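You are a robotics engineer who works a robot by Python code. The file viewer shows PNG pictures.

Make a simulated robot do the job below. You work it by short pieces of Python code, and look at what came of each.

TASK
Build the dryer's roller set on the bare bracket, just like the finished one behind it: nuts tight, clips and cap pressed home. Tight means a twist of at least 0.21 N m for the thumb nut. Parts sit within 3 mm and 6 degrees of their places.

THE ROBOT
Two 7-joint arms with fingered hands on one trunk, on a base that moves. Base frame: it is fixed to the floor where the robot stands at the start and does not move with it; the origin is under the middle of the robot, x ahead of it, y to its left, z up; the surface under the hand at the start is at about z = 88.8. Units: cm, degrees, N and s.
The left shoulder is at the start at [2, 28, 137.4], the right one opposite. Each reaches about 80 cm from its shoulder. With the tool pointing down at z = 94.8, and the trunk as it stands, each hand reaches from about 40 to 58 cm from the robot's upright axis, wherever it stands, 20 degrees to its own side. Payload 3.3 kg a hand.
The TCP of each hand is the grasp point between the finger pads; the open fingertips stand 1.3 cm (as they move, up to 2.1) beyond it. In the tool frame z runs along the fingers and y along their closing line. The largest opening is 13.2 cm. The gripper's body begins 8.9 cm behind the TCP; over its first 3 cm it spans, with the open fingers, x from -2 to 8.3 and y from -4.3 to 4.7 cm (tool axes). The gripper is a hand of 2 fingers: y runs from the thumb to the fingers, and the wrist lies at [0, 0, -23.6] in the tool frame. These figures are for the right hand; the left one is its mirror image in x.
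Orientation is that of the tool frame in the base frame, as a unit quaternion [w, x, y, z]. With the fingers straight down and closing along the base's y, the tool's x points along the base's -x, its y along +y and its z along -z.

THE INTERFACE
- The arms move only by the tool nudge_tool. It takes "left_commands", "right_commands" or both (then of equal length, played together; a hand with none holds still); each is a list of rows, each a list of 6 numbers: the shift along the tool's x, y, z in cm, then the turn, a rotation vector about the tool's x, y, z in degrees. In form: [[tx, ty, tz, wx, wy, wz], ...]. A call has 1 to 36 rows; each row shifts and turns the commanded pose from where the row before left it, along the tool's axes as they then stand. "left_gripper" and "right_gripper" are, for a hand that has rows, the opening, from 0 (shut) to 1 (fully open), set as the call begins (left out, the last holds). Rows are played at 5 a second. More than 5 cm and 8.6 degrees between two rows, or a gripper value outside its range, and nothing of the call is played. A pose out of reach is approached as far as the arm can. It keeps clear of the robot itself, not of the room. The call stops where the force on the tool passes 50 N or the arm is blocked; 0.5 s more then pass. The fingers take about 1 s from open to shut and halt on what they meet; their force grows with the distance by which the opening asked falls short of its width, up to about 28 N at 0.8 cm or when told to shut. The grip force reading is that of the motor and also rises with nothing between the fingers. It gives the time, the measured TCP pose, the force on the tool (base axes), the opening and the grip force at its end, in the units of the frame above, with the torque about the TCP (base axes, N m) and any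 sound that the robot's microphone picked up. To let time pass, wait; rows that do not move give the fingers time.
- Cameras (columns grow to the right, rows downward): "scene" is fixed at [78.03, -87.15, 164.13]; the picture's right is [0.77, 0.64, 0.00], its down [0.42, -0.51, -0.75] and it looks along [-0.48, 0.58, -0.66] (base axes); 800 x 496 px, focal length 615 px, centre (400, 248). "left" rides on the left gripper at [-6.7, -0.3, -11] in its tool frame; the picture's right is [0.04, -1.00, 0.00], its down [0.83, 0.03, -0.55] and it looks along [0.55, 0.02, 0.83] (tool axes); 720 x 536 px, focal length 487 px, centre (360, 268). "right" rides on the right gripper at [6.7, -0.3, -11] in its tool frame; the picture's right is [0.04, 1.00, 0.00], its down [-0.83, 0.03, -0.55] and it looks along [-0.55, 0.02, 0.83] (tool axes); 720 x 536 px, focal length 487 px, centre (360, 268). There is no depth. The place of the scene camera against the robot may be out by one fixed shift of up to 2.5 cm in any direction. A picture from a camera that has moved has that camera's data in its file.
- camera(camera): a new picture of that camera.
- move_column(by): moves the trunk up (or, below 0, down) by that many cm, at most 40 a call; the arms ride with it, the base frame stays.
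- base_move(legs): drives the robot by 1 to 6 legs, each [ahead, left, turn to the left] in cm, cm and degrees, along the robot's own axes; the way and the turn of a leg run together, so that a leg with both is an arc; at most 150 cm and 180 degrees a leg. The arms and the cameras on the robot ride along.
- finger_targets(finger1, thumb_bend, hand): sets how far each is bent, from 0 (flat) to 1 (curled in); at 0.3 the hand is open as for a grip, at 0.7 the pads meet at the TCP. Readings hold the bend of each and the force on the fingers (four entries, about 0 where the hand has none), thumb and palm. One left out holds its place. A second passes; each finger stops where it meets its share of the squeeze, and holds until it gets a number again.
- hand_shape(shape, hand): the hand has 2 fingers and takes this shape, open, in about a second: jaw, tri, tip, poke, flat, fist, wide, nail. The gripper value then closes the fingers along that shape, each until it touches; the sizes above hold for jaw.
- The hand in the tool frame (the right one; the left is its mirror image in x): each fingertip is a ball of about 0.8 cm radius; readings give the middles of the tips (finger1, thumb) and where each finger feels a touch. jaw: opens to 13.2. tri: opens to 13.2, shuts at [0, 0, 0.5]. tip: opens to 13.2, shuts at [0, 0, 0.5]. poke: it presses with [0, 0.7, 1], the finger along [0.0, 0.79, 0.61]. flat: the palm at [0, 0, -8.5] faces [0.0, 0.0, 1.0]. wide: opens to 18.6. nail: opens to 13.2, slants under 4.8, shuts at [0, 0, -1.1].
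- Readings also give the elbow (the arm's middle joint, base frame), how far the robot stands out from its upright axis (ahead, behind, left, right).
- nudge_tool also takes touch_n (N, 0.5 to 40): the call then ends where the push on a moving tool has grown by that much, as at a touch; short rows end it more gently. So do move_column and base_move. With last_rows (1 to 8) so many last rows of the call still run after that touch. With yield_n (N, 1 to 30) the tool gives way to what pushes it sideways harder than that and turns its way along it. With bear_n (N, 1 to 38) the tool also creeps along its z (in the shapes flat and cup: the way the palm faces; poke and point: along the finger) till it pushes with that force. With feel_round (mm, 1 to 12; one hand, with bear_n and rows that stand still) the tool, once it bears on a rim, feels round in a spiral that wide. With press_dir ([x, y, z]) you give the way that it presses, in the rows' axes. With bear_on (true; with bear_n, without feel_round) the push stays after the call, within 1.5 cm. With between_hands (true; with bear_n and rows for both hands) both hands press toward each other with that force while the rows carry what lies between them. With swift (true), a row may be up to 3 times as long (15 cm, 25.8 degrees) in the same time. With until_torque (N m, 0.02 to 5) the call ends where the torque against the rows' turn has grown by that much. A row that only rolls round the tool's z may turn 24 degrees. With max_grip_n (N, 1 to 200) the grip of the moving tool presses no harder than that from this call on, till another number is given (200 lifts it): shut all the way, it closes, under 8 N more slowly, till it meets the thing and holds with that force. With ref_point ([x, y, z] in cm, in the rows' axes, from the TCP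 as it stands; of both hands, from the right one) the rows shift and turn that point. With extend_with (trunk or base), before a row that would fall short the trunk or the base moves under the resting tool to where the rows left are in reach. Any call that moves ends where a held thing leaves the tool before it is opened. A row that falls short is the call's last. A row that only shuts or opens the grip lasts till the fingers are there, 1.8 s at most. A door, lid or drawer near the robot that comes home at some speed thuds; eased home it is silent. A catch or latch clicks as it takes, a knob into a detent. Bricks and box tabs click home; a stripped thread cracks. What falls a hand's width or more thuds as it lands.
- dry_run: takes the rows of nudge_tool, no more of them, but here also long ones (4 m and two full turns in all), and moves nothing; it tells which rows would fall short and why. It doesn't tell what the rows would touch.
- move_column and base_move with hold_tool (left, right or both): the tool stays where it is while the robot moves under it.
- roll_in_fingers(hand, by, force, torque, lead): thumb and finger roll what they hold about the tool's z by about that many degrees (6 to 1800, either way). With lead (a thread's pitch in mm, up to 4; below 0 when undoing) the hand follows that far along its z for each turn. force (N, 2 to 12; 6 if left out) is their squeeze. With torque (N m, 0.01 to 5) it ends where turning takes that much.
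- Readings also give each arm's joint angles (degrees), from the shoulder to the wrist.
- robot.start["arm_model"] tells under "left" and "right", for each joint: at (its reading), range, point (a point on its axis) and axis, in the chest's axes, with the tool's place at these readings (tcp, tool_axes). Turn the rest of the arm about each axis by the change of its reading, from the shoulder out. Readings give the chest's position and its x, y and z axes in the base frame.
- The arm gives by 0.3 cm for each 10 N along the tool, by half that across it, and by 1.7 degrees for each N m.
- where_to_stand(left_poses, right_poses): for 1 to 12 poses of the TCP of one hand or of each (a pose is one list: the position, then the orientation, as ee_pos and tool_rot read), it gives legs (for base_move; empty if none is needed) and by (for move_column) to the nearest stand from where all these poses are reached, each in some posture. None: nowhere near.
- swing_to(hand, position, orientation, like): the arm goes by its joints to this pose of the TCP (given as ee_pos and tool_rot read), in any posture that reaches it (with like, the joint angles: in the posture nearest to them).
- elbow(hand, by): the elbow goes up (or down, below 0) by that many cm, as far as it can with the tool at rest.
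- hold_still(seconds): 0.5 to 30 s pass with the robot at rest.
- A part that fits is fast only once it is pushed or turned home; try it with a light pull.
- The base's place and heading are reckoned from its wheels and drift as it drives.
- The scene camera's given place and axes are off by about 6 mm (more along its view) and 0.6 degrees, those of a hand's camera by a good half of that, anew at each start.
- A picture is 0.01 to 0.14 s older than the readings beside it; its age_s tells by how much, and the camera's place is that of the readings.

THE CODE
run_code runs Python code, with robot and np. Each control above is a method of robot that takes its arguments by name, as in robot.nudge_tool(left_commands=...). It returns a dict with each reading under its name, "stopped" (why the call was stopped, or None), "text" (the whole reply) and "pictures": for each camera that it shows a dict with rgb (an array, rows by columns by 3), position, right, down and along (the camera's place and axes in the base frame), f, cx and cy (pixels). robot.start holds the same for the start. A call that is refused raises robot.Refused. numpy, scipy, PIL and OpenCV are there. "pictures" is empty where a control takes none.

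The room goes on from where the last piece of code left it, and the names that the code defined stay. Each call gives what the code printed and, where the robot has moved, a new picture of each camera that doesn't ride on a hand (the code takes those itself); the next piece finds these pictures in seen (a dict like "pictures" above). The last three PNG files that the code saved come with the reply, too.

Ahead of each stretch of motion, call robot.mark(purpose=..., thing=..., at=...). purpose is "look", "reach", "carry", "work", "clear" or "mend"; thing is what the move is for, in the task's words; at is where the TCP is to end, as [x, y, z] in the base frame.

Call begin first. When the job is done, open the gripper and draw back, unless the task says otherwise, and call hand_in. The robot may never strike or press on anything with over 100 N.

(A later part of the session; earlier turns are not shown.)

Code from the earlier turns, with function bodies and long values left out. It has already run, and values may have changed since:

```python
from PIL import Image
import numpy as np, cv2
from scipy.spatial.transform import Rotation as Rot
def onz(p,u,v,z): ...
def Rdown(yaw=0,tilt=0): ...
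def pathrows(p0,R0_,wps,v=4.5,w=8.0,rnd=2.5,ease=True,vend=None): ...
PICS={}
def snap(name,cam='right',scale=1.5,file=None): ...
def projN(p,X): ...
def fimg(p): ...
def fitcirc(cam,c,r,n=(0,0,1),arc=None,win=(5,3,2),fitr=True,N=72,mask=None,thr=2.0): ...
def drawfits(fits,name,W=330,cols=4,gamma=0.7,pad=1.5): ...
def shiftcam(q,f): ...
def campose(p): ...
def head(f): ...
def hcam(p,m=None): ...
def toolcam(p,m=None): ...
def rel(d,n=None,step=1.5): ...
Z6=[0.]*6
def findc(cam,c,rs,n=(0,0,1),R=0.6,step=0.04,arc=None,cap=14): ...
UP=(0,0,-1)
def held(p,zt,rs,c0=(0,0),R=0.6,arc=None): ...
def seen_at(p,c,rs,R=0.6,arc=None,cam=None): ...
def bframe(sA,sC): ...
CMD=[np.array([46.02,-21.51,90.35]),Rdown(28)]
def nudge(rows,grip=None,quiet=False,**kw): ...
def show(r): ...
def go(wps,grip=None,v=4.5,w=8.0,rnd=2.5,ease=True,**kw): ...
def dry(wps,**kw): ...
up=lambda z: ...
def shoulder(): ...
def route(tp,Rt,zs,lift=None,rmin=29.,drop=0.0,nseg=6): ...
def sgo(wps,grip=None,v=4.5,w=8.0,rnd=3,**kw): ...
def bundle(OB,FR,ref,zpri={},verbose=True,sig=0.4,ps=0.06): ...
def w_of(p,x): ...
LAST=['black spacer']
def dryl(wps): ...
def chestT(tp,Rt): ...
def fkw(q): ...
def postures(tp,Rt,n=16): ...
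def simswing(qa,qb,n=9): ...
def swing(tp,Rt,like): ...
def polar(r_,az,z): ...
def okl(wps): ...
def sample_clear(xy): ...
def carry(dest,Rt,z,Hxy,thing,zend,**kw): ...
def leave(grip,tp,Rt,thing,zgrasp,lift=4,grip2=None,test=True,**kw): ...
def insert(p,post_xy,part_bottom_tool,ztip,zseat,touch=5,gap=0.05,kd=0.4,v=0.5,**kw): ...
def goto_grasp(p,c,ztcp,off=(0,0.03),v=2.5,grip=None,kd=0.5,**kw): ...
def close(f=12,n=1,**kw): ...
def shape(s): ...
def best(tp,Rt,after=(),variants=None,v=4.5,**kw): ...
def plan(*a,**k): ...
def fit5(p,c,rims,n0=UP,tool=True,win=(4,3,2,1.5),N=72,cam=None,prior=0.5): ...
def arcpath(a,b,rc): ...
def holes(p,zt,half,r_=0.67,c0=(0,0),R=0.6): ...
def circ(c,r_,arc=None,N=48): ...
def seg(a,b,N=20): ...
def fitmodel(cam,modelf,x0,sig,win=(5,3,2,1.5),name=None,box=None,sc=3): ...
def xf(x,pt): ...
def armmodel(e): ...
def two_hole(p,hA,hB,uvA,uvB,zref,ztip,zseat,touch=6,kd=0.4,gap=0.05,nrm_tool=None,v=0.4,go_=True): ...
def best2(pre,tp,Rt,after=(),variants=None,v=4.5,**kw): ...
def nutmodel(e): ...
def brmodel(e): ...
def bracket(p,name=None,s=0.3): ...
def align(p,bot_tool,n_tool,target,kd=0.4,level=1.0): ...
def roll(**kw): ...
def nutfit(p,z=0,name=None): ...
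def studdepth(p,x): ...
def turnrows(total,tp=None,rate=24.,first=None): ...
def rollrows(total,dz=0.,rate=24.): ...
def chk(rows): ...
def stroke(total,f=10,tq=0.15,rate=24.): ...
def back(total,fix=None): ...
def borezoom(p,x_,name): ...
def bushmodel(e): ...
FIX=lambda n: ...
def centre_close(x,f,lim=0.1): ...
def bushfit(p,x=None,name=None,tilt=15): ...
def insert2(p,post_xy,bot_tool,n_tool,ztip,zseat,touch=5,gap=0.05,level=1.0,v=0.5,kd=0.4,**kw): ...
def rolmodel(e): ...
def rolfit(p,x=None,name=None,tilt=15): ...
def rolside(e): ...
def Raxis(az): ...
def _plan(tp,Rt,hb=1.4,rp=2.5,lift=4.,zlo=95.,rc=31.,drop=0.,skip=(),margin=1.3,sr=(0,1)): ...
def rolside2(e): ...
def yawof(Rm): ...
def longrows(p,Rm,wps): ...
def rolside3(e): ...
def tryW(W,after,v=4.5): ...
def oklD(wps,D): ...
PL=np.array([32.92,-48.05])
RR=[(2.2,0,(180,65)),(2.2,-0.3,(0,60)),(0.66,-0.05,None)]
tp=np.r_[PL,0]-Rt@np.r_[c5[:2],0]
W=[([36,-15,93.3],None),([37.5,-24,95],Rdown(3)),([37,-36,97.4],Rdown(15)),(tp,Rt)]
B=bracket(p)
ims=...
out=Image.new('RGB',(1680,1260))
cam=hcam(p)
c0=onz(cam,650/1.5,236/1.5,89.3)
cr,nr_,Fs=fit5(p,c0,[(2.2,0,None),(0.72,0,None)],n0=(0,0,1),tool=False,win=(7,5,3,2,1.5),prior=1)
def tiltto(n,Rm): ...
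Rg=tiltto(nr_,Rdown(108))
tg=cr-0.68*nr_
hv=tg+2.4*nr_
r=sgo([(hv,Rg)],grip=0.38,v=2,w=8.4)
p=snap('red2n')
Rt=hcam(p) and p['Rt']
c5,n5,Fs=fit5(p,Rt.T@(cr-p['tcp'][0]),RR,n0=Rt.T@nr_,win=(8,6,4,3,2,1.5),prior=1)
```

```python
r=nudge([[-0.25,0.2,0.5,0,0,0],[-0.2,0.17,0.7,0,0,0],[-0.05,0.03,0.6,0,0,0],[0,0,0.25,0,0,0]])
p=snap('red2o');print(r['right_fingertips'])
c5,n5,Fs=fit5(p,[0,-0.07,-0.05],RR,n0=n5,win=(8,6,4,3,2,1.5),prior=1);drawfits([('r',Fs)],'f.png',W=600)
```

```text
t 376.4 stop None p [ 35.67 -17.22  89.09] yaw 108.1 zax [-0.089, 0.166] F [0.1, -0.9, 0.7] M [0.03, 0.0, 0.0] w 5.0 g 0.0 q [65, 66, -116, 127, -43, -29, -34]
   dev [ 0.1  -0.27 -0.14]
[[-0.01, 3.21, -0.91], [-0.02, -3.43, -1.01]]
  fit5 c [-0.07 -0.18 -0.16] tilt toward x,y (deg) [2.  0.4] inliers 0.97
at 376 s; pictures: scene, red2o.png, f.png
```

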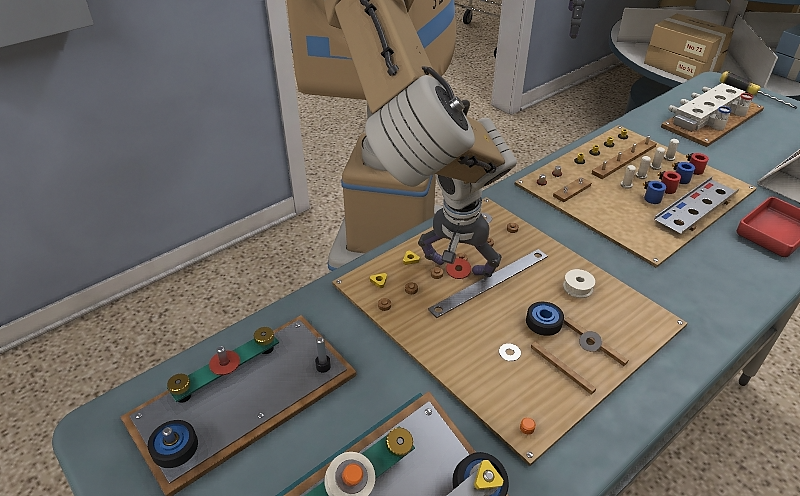

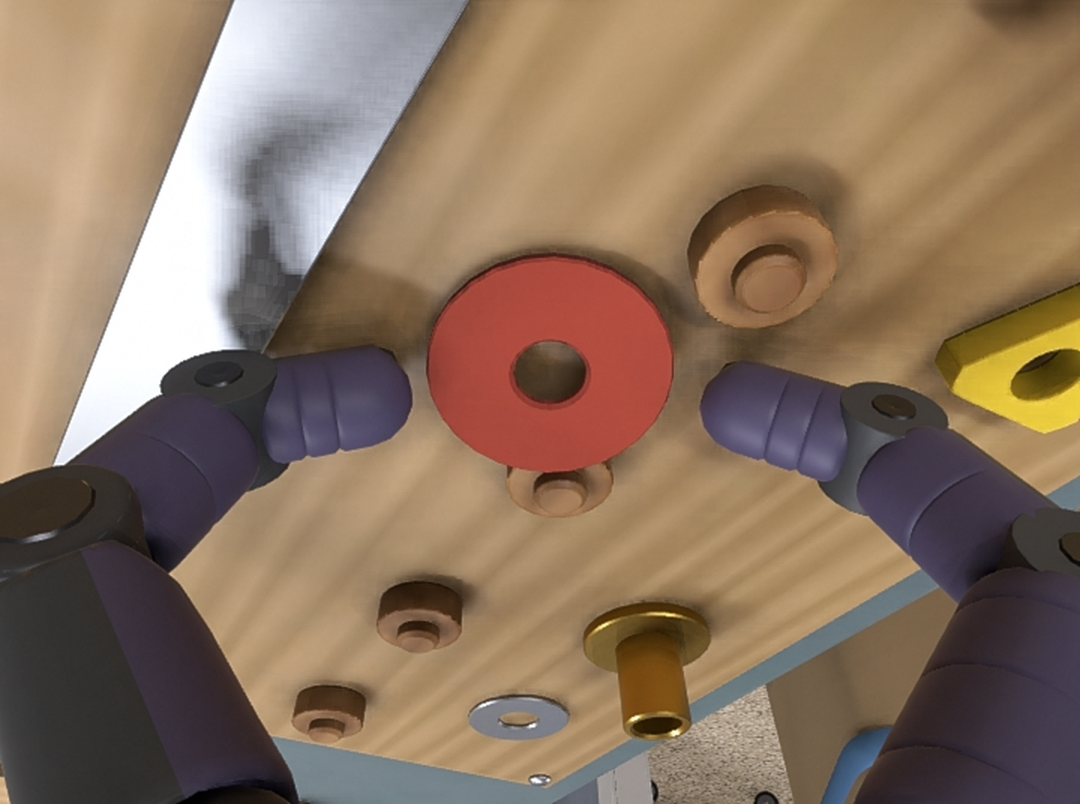

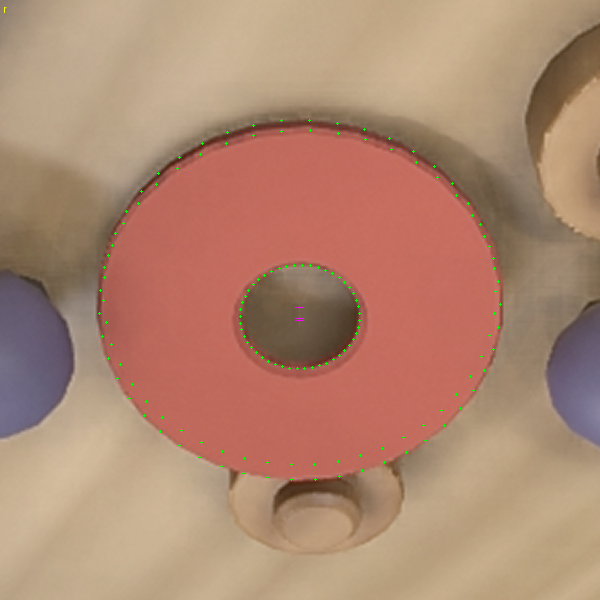

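```python
r=nudge([[-0.03,-0.08,0.15,0,0,0]]+[[0,0,0.12,0,0,0]]*6,touch_n=2.5)
r=nudge([Z6]*3,grip=0,max_grip_n=5,bear_n=3)
print(r['right_fingertips'],r['right_finger forces'])
p=snap('red2p');c5,n5,Fs=fit5(p,[-0.05,-0.08,-0.6],RR,n0=n5,win=(8,6,4,3,2,1.5),prior=1);drawfits([('r',Fs)],'f.png',W=600)
```

```text
t 377.9 stop stopped in row 5 (right hand): the force on the tool changed by as much as was asked; the commanded pose now lies on the row's line, as far along as the tool got p [ 35.64 -16.97  88.77] yaw 108.0 zax [-0.086, 0.169] F [1.9, -0.5, 1.7] M [-0.02, -0.06, 0.0] w 5.01 g 0.1 q [64, 66, -116, 127, -43, -29, -34]
   >> stopped in row 5 (right hand): the force on the tool changed by as much as was asked; the commanded pose now lies on the row's line, as far along as the tool got
   dev [ 0.06 -0.15  0.43]
t 380.0 stop None p [ 35.43 -16.98  88.65] yaw 108.1 zax [-0.089, 0.168] F [-0.3, -0.5, 2.2] M [0.0, 0.0, 0.0] w 3.77 g 4.9 q [64, 66, -116, 126, -42, -29, -35]
   dev [-0.21 -0.01 -0.12]
[[-0.07, 2.56, -1.2], [-0.03, -2.66, -1.17]] [4.4, 0.1, 0.1, 0.1, 4.7, 0.0]
  fit5 c [ 0.11  0.01 -0.52] tilt toward x,y (deg) [1.9 0.3] inliers 0.93
at 380 s; pictures: scene, red2p.png, f.png
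```

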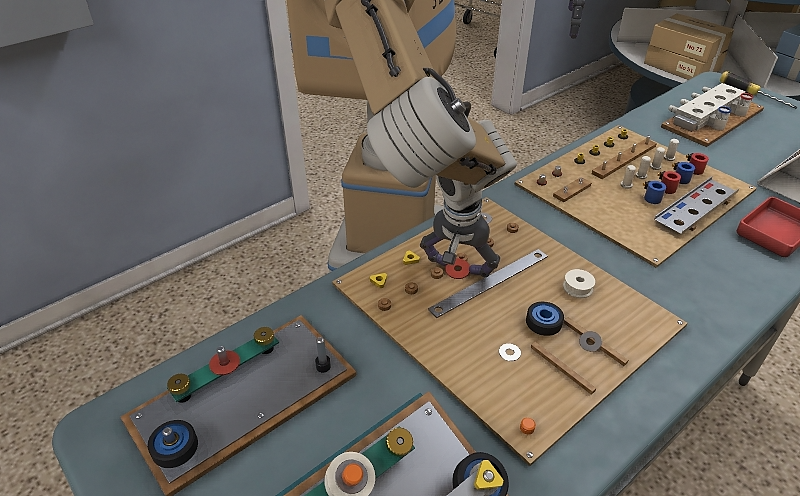

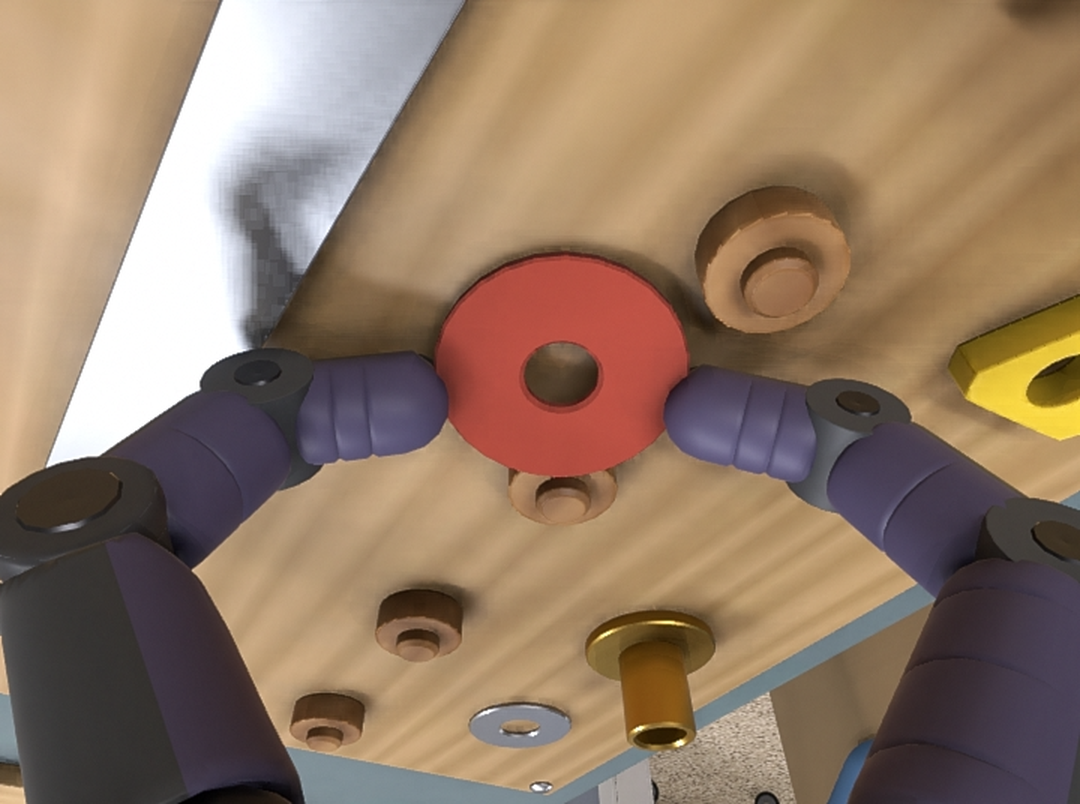

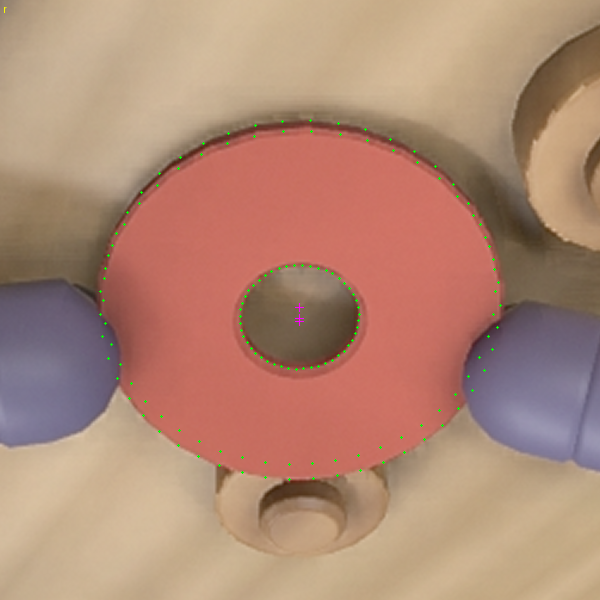

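```python
r=go([(CMD[0]+[0.2,-0.3,2.2],None)],v=0.7)
p=snap('red2q');c5,n5,Fs=fit5(p,c5,RR,n0=n5,win=(6,4,3,2,1.5),prior=1);print(r['right_fingertips'],r['right_finger forces'])
```

```text
t 381.3 stop None p [ 35.74 -17.26  90.86] yaw 108.0 zax [-0.086, 0.169] F [-0.1, 0.1, 0.3] M [-0.04, 0.01, 0.0] w 3.57 g 5.3 q [68, 68, -114, 130, -47, -28, -32]
   dev [0.11 0.02 0.01]
  fit5 c [ 0.08  0.04 -0.21] tilt toward x,y (deg) [11.   8.1] inliers 0.54
[[0.08, 2.6, -1.11], [-0.01, -2.62, -1.07]] [5.6, 0.1, 0.0, 0.0, 5.0, 0.1]
at 381 s; pictures: scene, red2q.png
```

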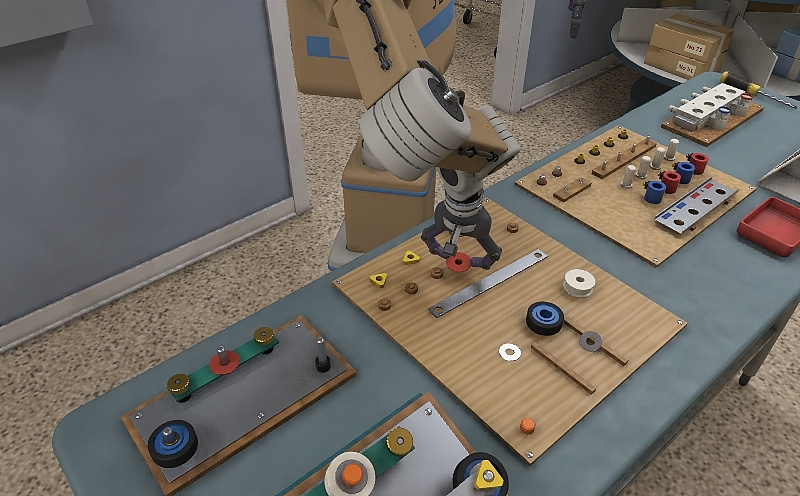

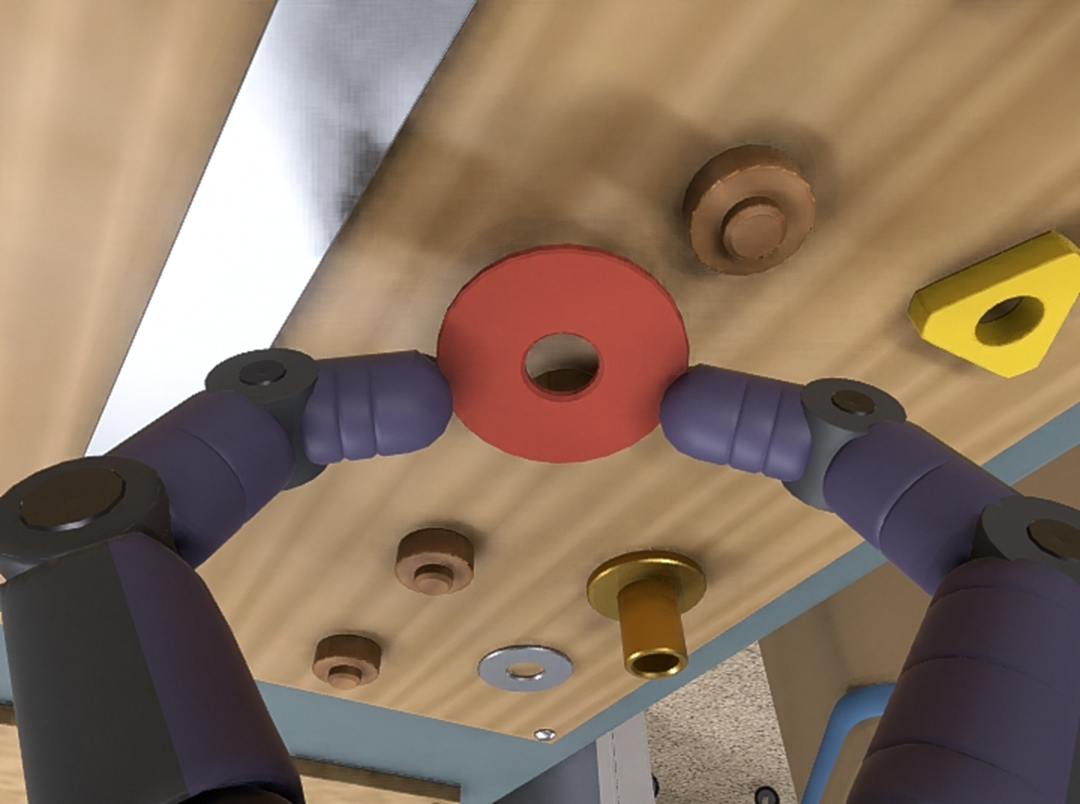

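```python
import io,contextlib,re
def fit5m(p,c,rims,n0=UP,dz=(0,0.15,-0.15,0.3),dx=(0,0.12,-0.12),**kw):
    out=[]
    for a in dz:
        for b in dx:
            s=io.StringIO()
            with contextlib.redirect_stdout(s): o=fit5(p,np.array(c)+[b,0,a],rims,n0=n0,**kw)
            out.append((float(re.findall(r'inliers ([\d.]+)',s.getvalue())[0]),s.getvalue(),o))
    out.sort(key=lambda e:-e[0]);print(out[0][1],end='');return out[0][2]
for k in ('red2p','red2q'):
    c5,n5,Fs=fit5m(PICS[k],[0.1,0,-0.5],RR,win=(5,3,2,1.5),prior=1)
drawfits([('r',Fs)],'f.png',W=700)
```

```text
fit5 c [ 0.11  0.01 -0.52] tilt toward x,y (deg) [1.9 0.4] inliers 0.93
  fit5 c [ 0.21  0.02 -0.36] tilt toward x,y (deg) [-1.7  0.2] inliers 0.94
at 381 s; pictures: f.png
```

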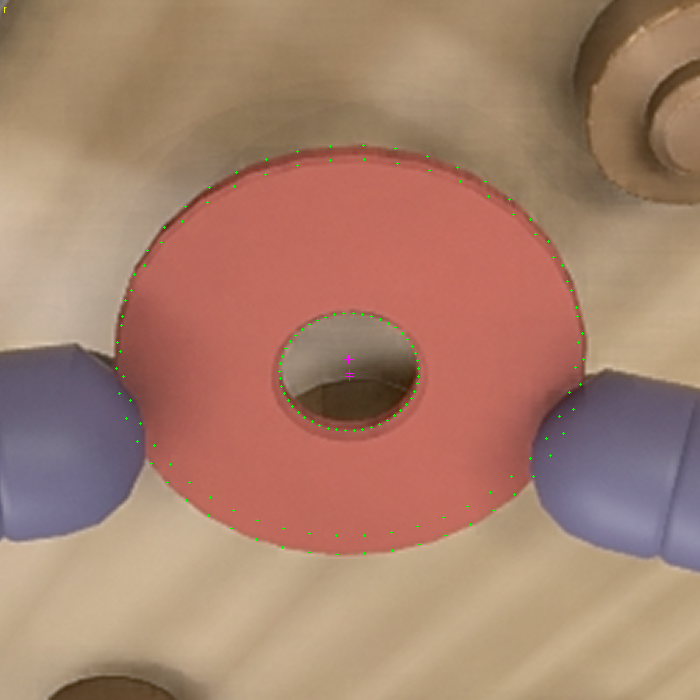

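```python
robot.mark(purpose='carry',thing='red washer',at=[32.9,-48.05,91.0]);LAST[0]='red washer'
Rt=Rdown(80);tp=np.r_[PL,0]-Rt@np.r_[c5[:2],0];tp[2]=97.3
W=[([37,-24,93.5],Rdown(100,4)),([36.5,-37,97.2],Rdown(88)),(tp,Rt)]
r=sgo(W,v=3.0)
assert r['stopped'] is None
p=snap('pL3');c5,n5,Fs=fit5m(p,c5,RR,prior=1);B=bracket(p,'f.png');print(B['postL'],'washer',w_of(p,c5-0.27*n5),r['right_fingertips'])
```

```text
t 384.4 stop None p [ 33.01 -47.91  97.64] yaw 80.2 zax [0.002, 0.001] F [-0.3, -0.3, 0.6] M [0.02, 0.02, 0.01] w 3.56 g 5.0 q [74, 129, -112, 120, -54, -7, -66]
   dev [ 0.03 -0.07  0.34]
  fit5 c [ 0.23  0.05 -0.33] tilt toward x,y (deg) [-0.9  0.4] inliers 0.93
  model [ 22.04 -57.46  89.53   0.    -0.   -11.13  -1.93  10.99  13.9   -0.96  12.98   9.93] inliers 0.22
[ 32.72 -47.84  89.53] washer [ 32.93 -48.13  97.7 ] [[0.08, 2.6, -1.11], [-0.01, -2.62, -1.07]]
at 384 s; pictures: scene, pL3.png, f.png
```

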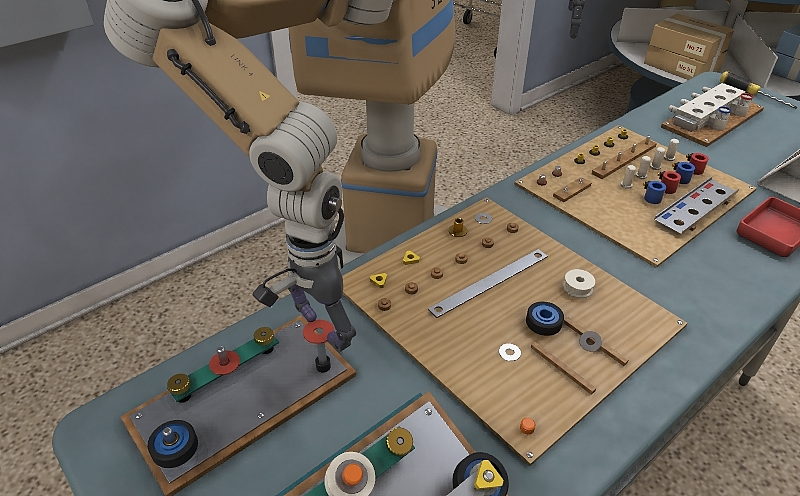

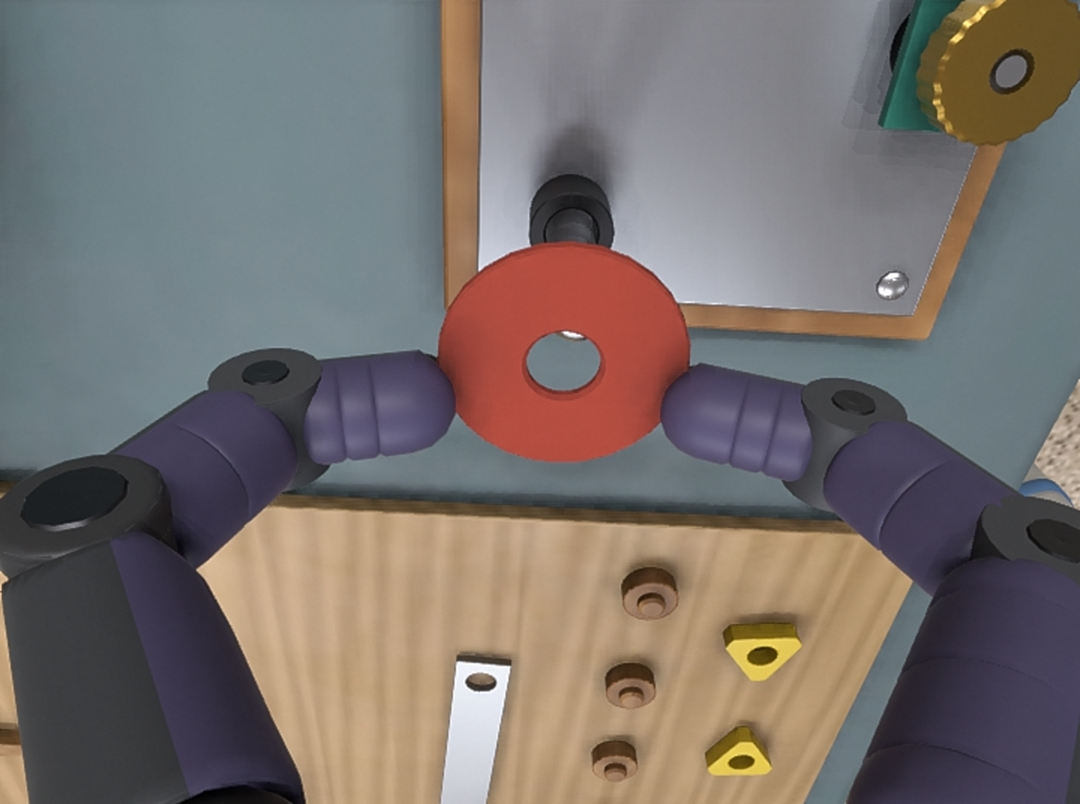

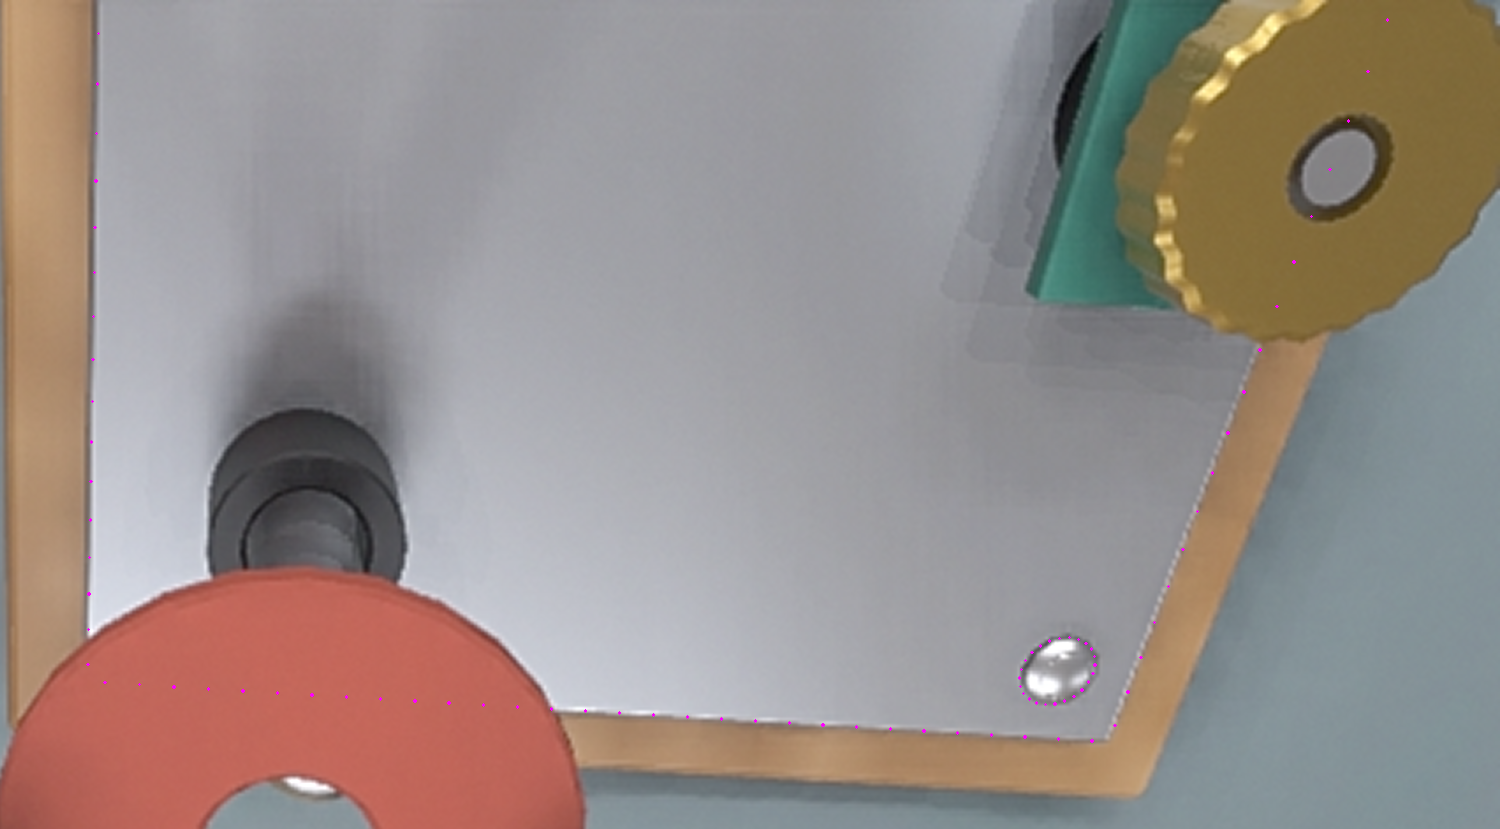

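```python
a,Rn=align(p,c5-0.27*n5,n5,[32.72,-47.86,96.25],level=0.5)
r=go([(a,Rn)],v=0.7,w=1.5)
p=snap('pL4',scale=0);c5,n5,Fs=fit5m(p,c5,RR,prior=1);cam=hcam(p);print('washer',w_of(p,c5-0.27*n5))
B=bracket(p);print(B['postL'])
def tipfit(p,xy,ztip,name='g.png',R=0.4):
    cam=hcam(p);yw=yawof(p['Rt']);c=findc(cam,[*xy,ztip],[(0.39,0,(yw,100))],R=R,step=0.03);F=fitcirc(cam,c,0.39,arc=(yw,100),win=(2,1.5),fitr=False);print('  tip',F['c'],F['n'])
    if name: drawfits([('tip',F)],name,W=600,pad=4)
    return F['c']
tw=tipfit(p,B['postL'][:2],95.78)
```

```text
align shift [-0.21  0.28 -1.45] turn [ 0.42  0.12 -0.  ]
t 385.5 stop None p [ 32.83 -47.75  96.06] yaw 80.2 zax [0.0, 0.0] F [0.9, 0.3, -0.6] M [0.01, 0.03, 0.01] w 3.56 g 5.2 q [75, 128, -117, 119, -51, -9, -66]
   dev [ 0.04 -0.14  0.02]
  fit5 c [ 0.22  0.05 -0.31] tilt toward x,y (deg) [-0.7  0.4] inliers 0.93
washer [ 32.75 -47.97  96.1 ]
  model [ 22.06 -57.53  89.55   0.01  -0.01 -11.08  -1.93  10.99  13.9   -0.96  12.98   9.93] inliers 0.22
[ 32.73 -47.9   89.55]
  tip [ 32.61 -48.14  95.78] 0.6
at 386 s; pictures: scene, g.png
```

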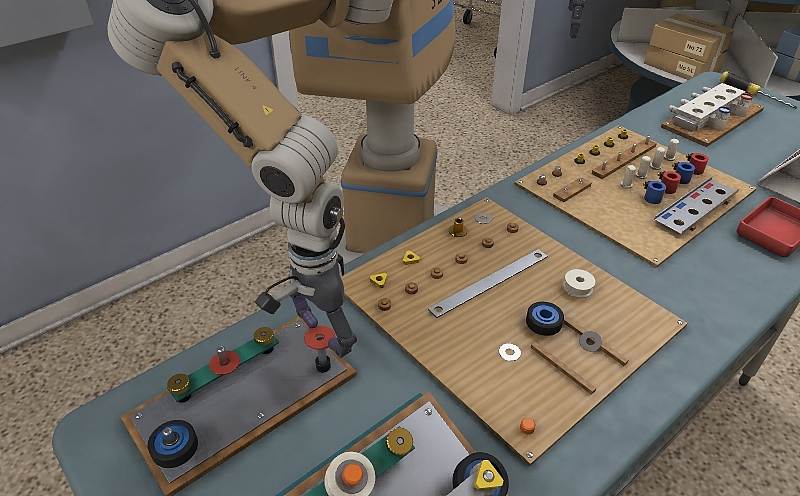

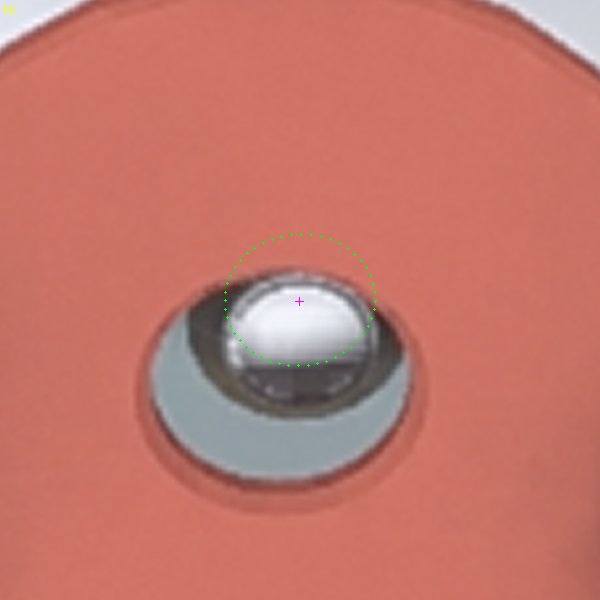

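```python
b=w_of(p,c5-0.27*n5);a=CMD[0]+[-0.06,0.04,0]
W=[(a-[0,0,0.1],None),(a-[0,0,b[2]-91.1-0.1],None)]
r=nudge(pathrows(CMD[0],CMD[1],W,v=0.45,rnd=0.05,ease=False),touch_n=3)
p=snap('pL5');print(w_of(p,c5-0.27*n5))
```

```text
t 388.1 stop None p [ 32.79 -47.58  91.19] yaw 80.2 zax [-0.005, 0.009] F [0.6, -1.3, 0.0] M [0.02, 0.01, 0.01] w 3.52 g 5.2 q [81, 122, -130, 113, -43, -11, -69]
   dev [0.05 0.02 0.05]
[ 32.71 -47.8   91.23]
at 388 s; pictures: scene, pL5.png
```

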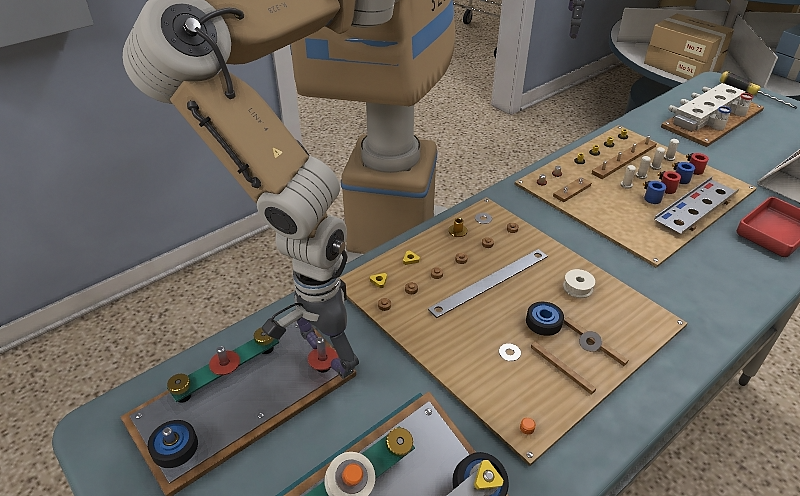

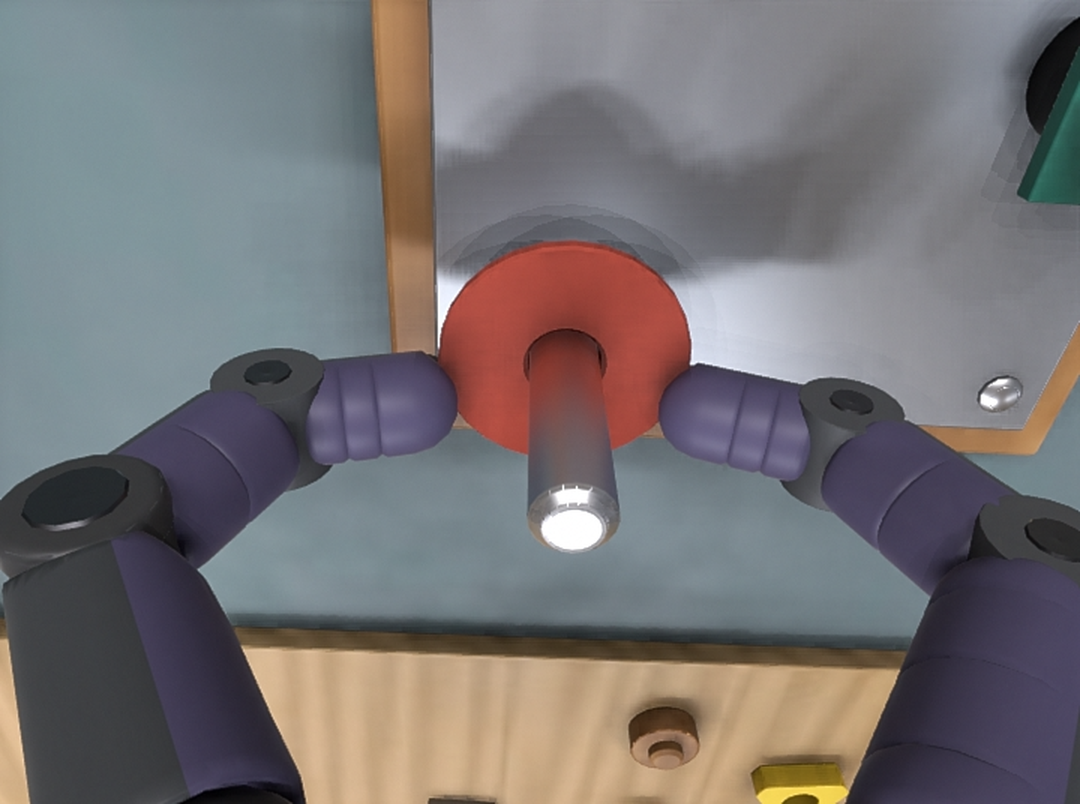

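```python
c=np.array([29.5,-8.45]);Rg=Rdown(60)
W=[(up(96.8),None),([37,-37,96.8],Rdown(72)),([37,-20,94.5],Rdown(65)),(np.r_[c,94.2],Rg)]
t=okl(W+[(np.r_[c,90.7],None),(np.r_[c,93],None),([37,-20,94.5],None),([37,-36,99],None),([32.8,-47.9,99.3],Rdown(60)),([32.8,-47.9,93],None)]);print(t);assert t=='ok'
robot.mark(purpose='clear',thing='red washer',at=[float(a) for a in up(96.8)])
nudge([Z6],0.41,quiet=True)
robot.mark(purpose='reach',thing='bushing',at=[float(c[0]),float(c[1]),90.75]);LAST[0]='bushing'
r=sgo(W,rnd=2)
r=shape('tip')
p=snap('bushAh');xb=bushfit(p,name='f.png');cb=w_of(p,xb[:3]);print(cb)
```

```text
ok
t 392.6 stop None p [29.48 -8.38 94.02] yaw 59.8 zax [-0.003, 0.001] F [-0.2, -0.5, 0.3] M [0.02, 0.02, 0.0] w 5.35 g 0.1 q [79, 18, -121, 138, -73, -32, 86]
   dev [-0.02  0.07 -0.18]
t 393.5 stop None p [29.48 -8.39 94.03] yaw 59.8 zax [-0.003, 0.001] F [0.1, 0.3, -0.1] M [-0.02, 0.01, -0.02] w 12.87 g 0.0 q [79, 18, -121, 138, -73, -32, 86]
   tips [[0.01, 7.4, 0.54], [-0.03, -7.17, 0.62]]
  model [-0.09 -0.05  5.41  0.39  0.17 -0.    1.76  0.38  0.86  2.67  0.71] inliers 0.94
[29.55 -8.33 88.62]
at 394 s; pictures: scene, bushAh.png, f.png
```

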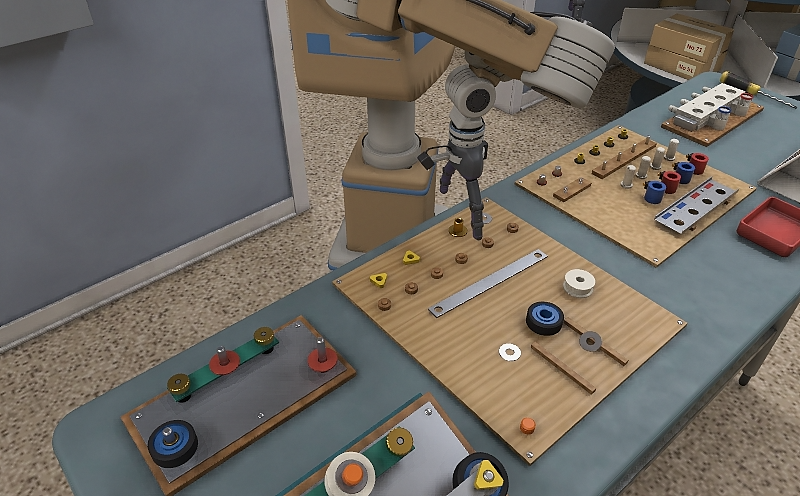

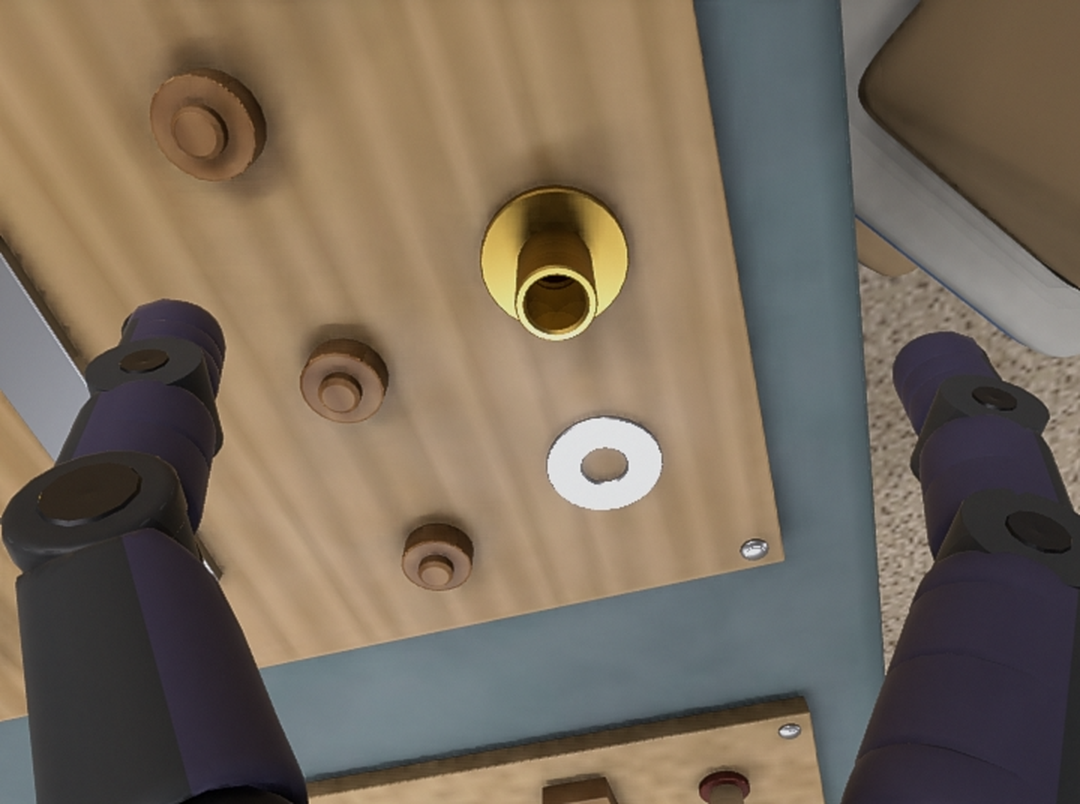

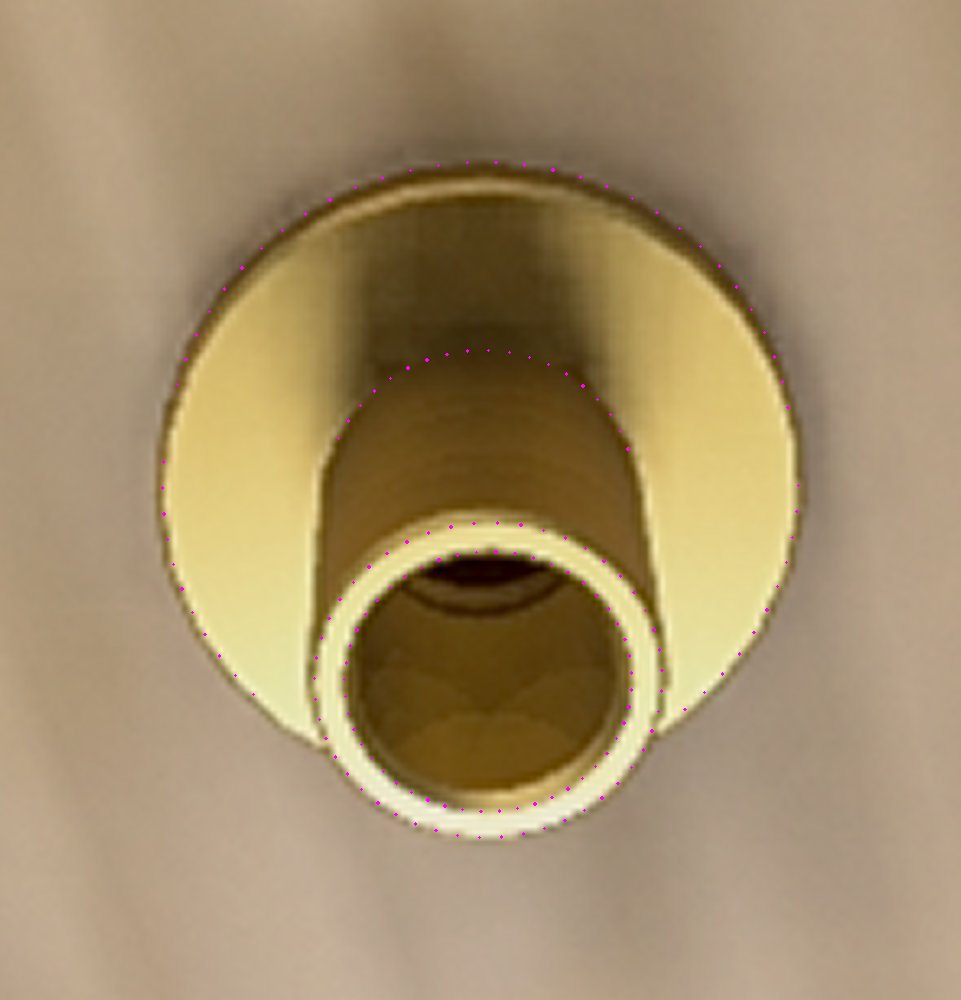

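```python
r=goto_grasp(p,cb,90.65,off=(0,-0.03),grip=0.30,v=0.9)
p=snap('g',scale=0);xb=bushfit(p,x=[0,0,p['tcp'][0][2]-88.65,0,0,0]) ;print(r['right_fingertips'])
if abs(xb[0])>0.3 or abs(xb[1])>0.3: xb=bushfit(p)
r=centre_close([xb[0],xb[1]+0.03],12,lim=0.1)
p=snap('bushAg');xb=bushfit(p,x=[0,0,xb[2],0,0,0],name='f.png')
```

```text
grasp correction [ 0.03  0.1  -3.5 ]
t 395.2 stop None p [29.55 -8.12 90.63] yaw 59.8 zax [-0.003, 0.001] F [-0.3, 0.5, 0.2] M [-0.03, 0.0, 0.0] w 4.61 g 3.8 q [75, 20, -124, 131, -68, -36, 77]
   dev [ 0.02  0.21 -0.02]
  model [-0.01 -0.03  1.92  0.34 -0.16  0.    1.76  0.38  0.86  2.67  0.71] inliers 0.96
[[-0.03, 2.83, 0.54], [0.02, -3.57, 0.44]]
t 397.0 stop None p [29.55 -8.11 90.63] yaw 59.8 zax [-0.003, 0.001] F [0.2, 0.1, 0.6] M [-0.02, -0.01, 0.04] w 1.55 g 6.4 q [75, 20, -124, 131, -68, -36, 77]
   dev [ 0.02  0.17 -0.02]
   tips [[-0.03, 1.31, 0.36], [-0.03, -1.62, 0.43]] [4.9, 0.1, 0.0, 0.0, 5.2, 0.0]
  model [-0.   -0.09  1.87  1.69 -0.59  0.    1.76  0.38  0.86  2.67  0.71] inliers 0.48
at 397 s; pictures: scene, bushAg.png, f.png
```

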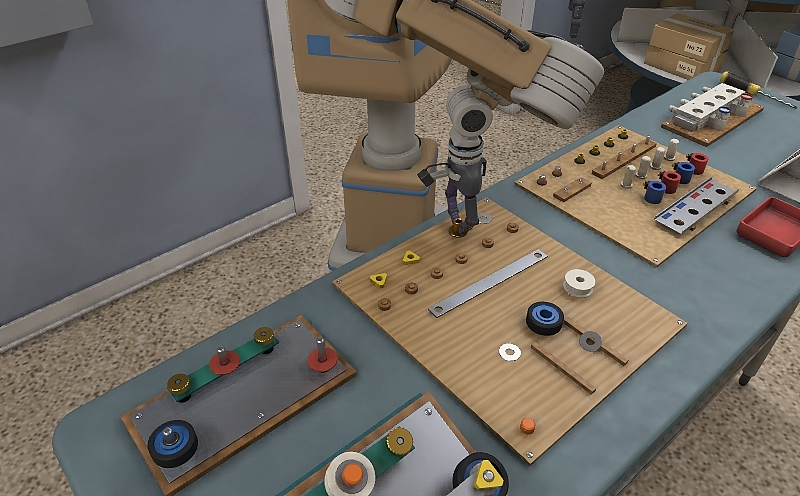

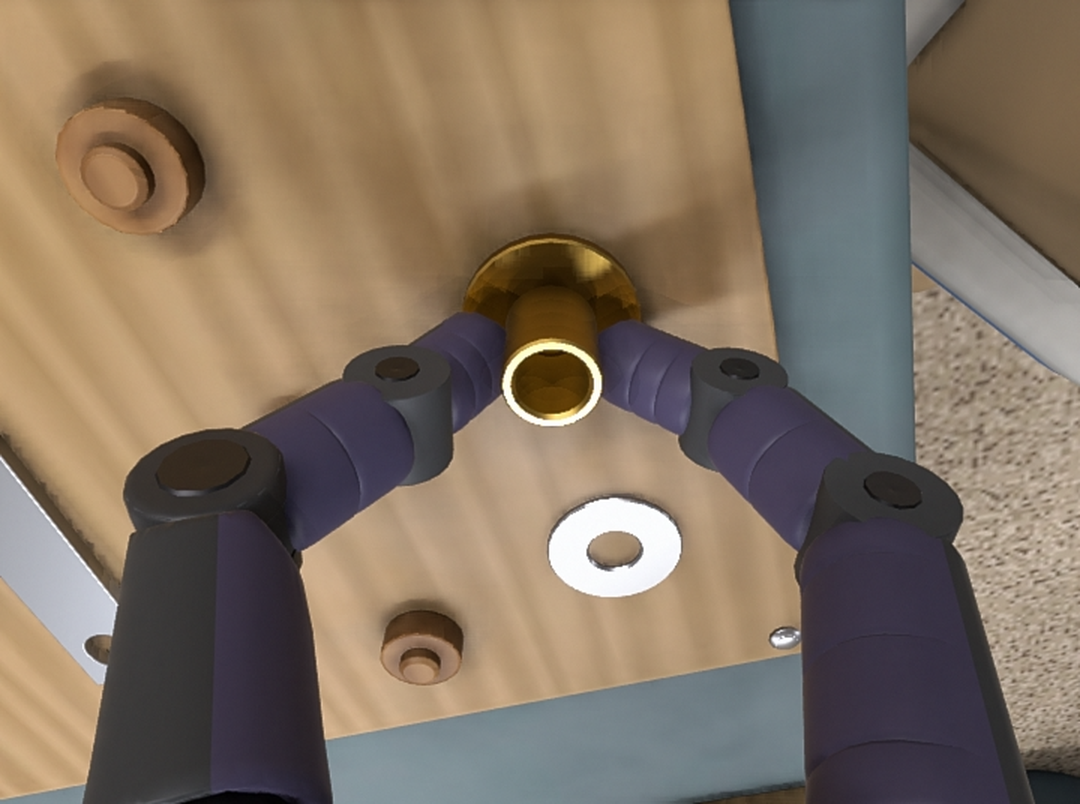

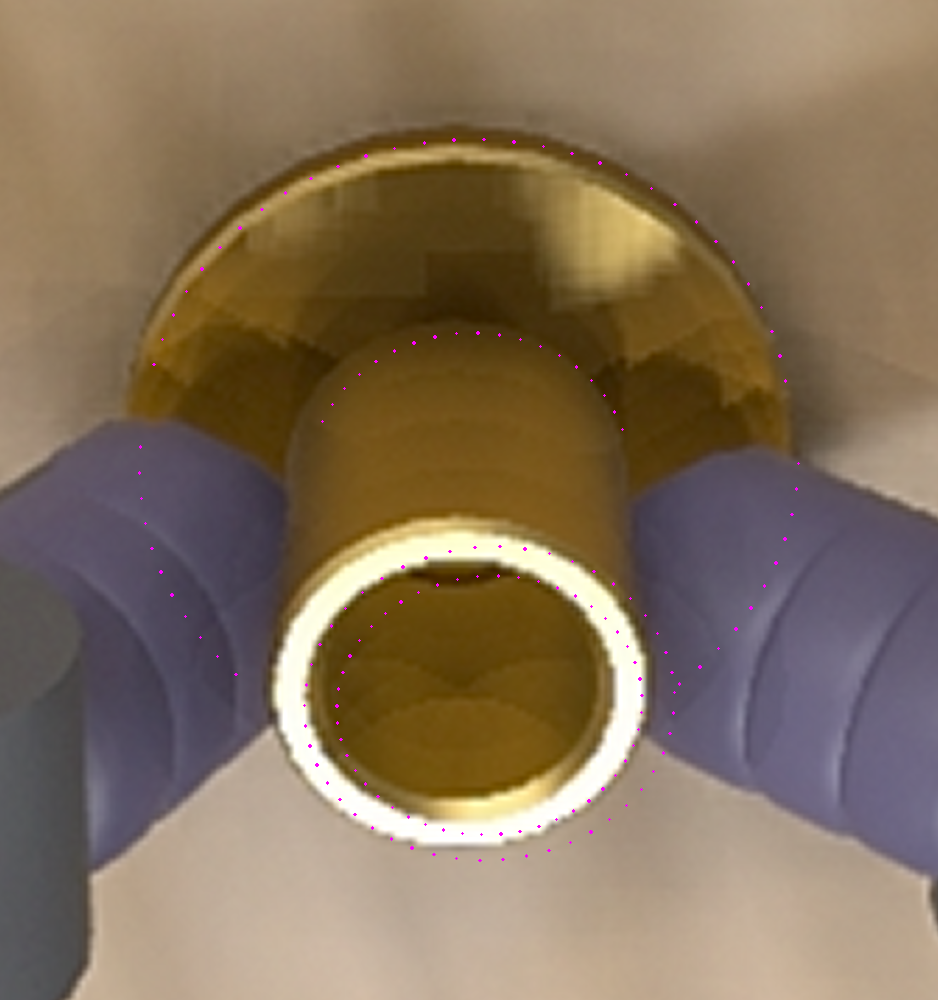

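```python
def multi(fn,x,deltas):
    out=[]
    for d in deltas:
        s=io.StringIO();x_=np.array(x,float).copy();x_[:len(d)]+=d
        with contextlib.redirect_stdout(s): o=fn(x_)
        out.append((float(re.findall(r'inliers ([\d.]+)',s.getvalue())[-1]),s.getvalue(),o))
    out.sort(key=lambda e:-e[0]);print(out[0][1],end='');return out[0][2]
DEL=[(a,b,0,0,t_) for a in(0,.12,-.12) for b in(0,.12,-.12) for t_ in(0,4,-4)]
xb=multi(lambda x:bushfit(p,x=x),xb,DEL)
Rt=Rdown(60);PLx=np.array([32.75,-47.9]);tp=np.r_[PLx,0]-Rt@np.r_[xb[:2],0];tp[2]=99.3
robot.mark(purpose='carry',thing='bushing',at=[float(tp[0]),float(tp[1]),93.4])
W=[(up(93.0),None),([37,-18,94.8],None),([37.5,-34,99],None),(tp,Rt)]
r=sgo(W,rnd=2.5);print(r['right_finger forces'])
p=snap('pL6');xb=multi(lambda x:bushfit(p,x=x),xb,DEL);xb=bushfit(p,x=xb,name='f.png');B=bracket(p,'g.png');print(B['postL'],'bottom',w_of(p,xb[:3]))
```

```text
model [ 0.05 -0.14  1.91 -0.14 -0.6   0.    1.76  0.38  0.86  2.67  0.71] inliers 0.88
t 400.6 stop None p [ 32.55 -47.79  99.43] yaw 59.7 zax [-0.001, -0.003] F [0.8, 0.1, -0.4] M [0.0, 0.01, 0.01] w 1.39 g 5.2 q [81, 134, -108, 123, -65, -8, -45]
   dev [-0.1  -0.01  0.13]
[4.0, 0.0, 0.2, 0.1, 4.1, 0.1]
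  model [ 0.1  -0.2   1.97  1.34 -2.23  0.    1.76  0.38  0.86  2.67  0.71] inliers 0.84
  model [ 0.09 -0.2   1.97  1.36 -2.22  0.    1.76  0.38  0.86  2.67  0.71] inliers 0.85
  model [ 22.08 -57.56  89.45  -0.01  -0.   -11.14  -1.93  10.99  13.9   -0.96  12.98   9.93] inliers 0.26
[ 32.76 -47.94  89.45] bottom [ 32.68 -47.98  97.46]
at 401 s; pictures: scene, pL6.png, f.png, g.png
```

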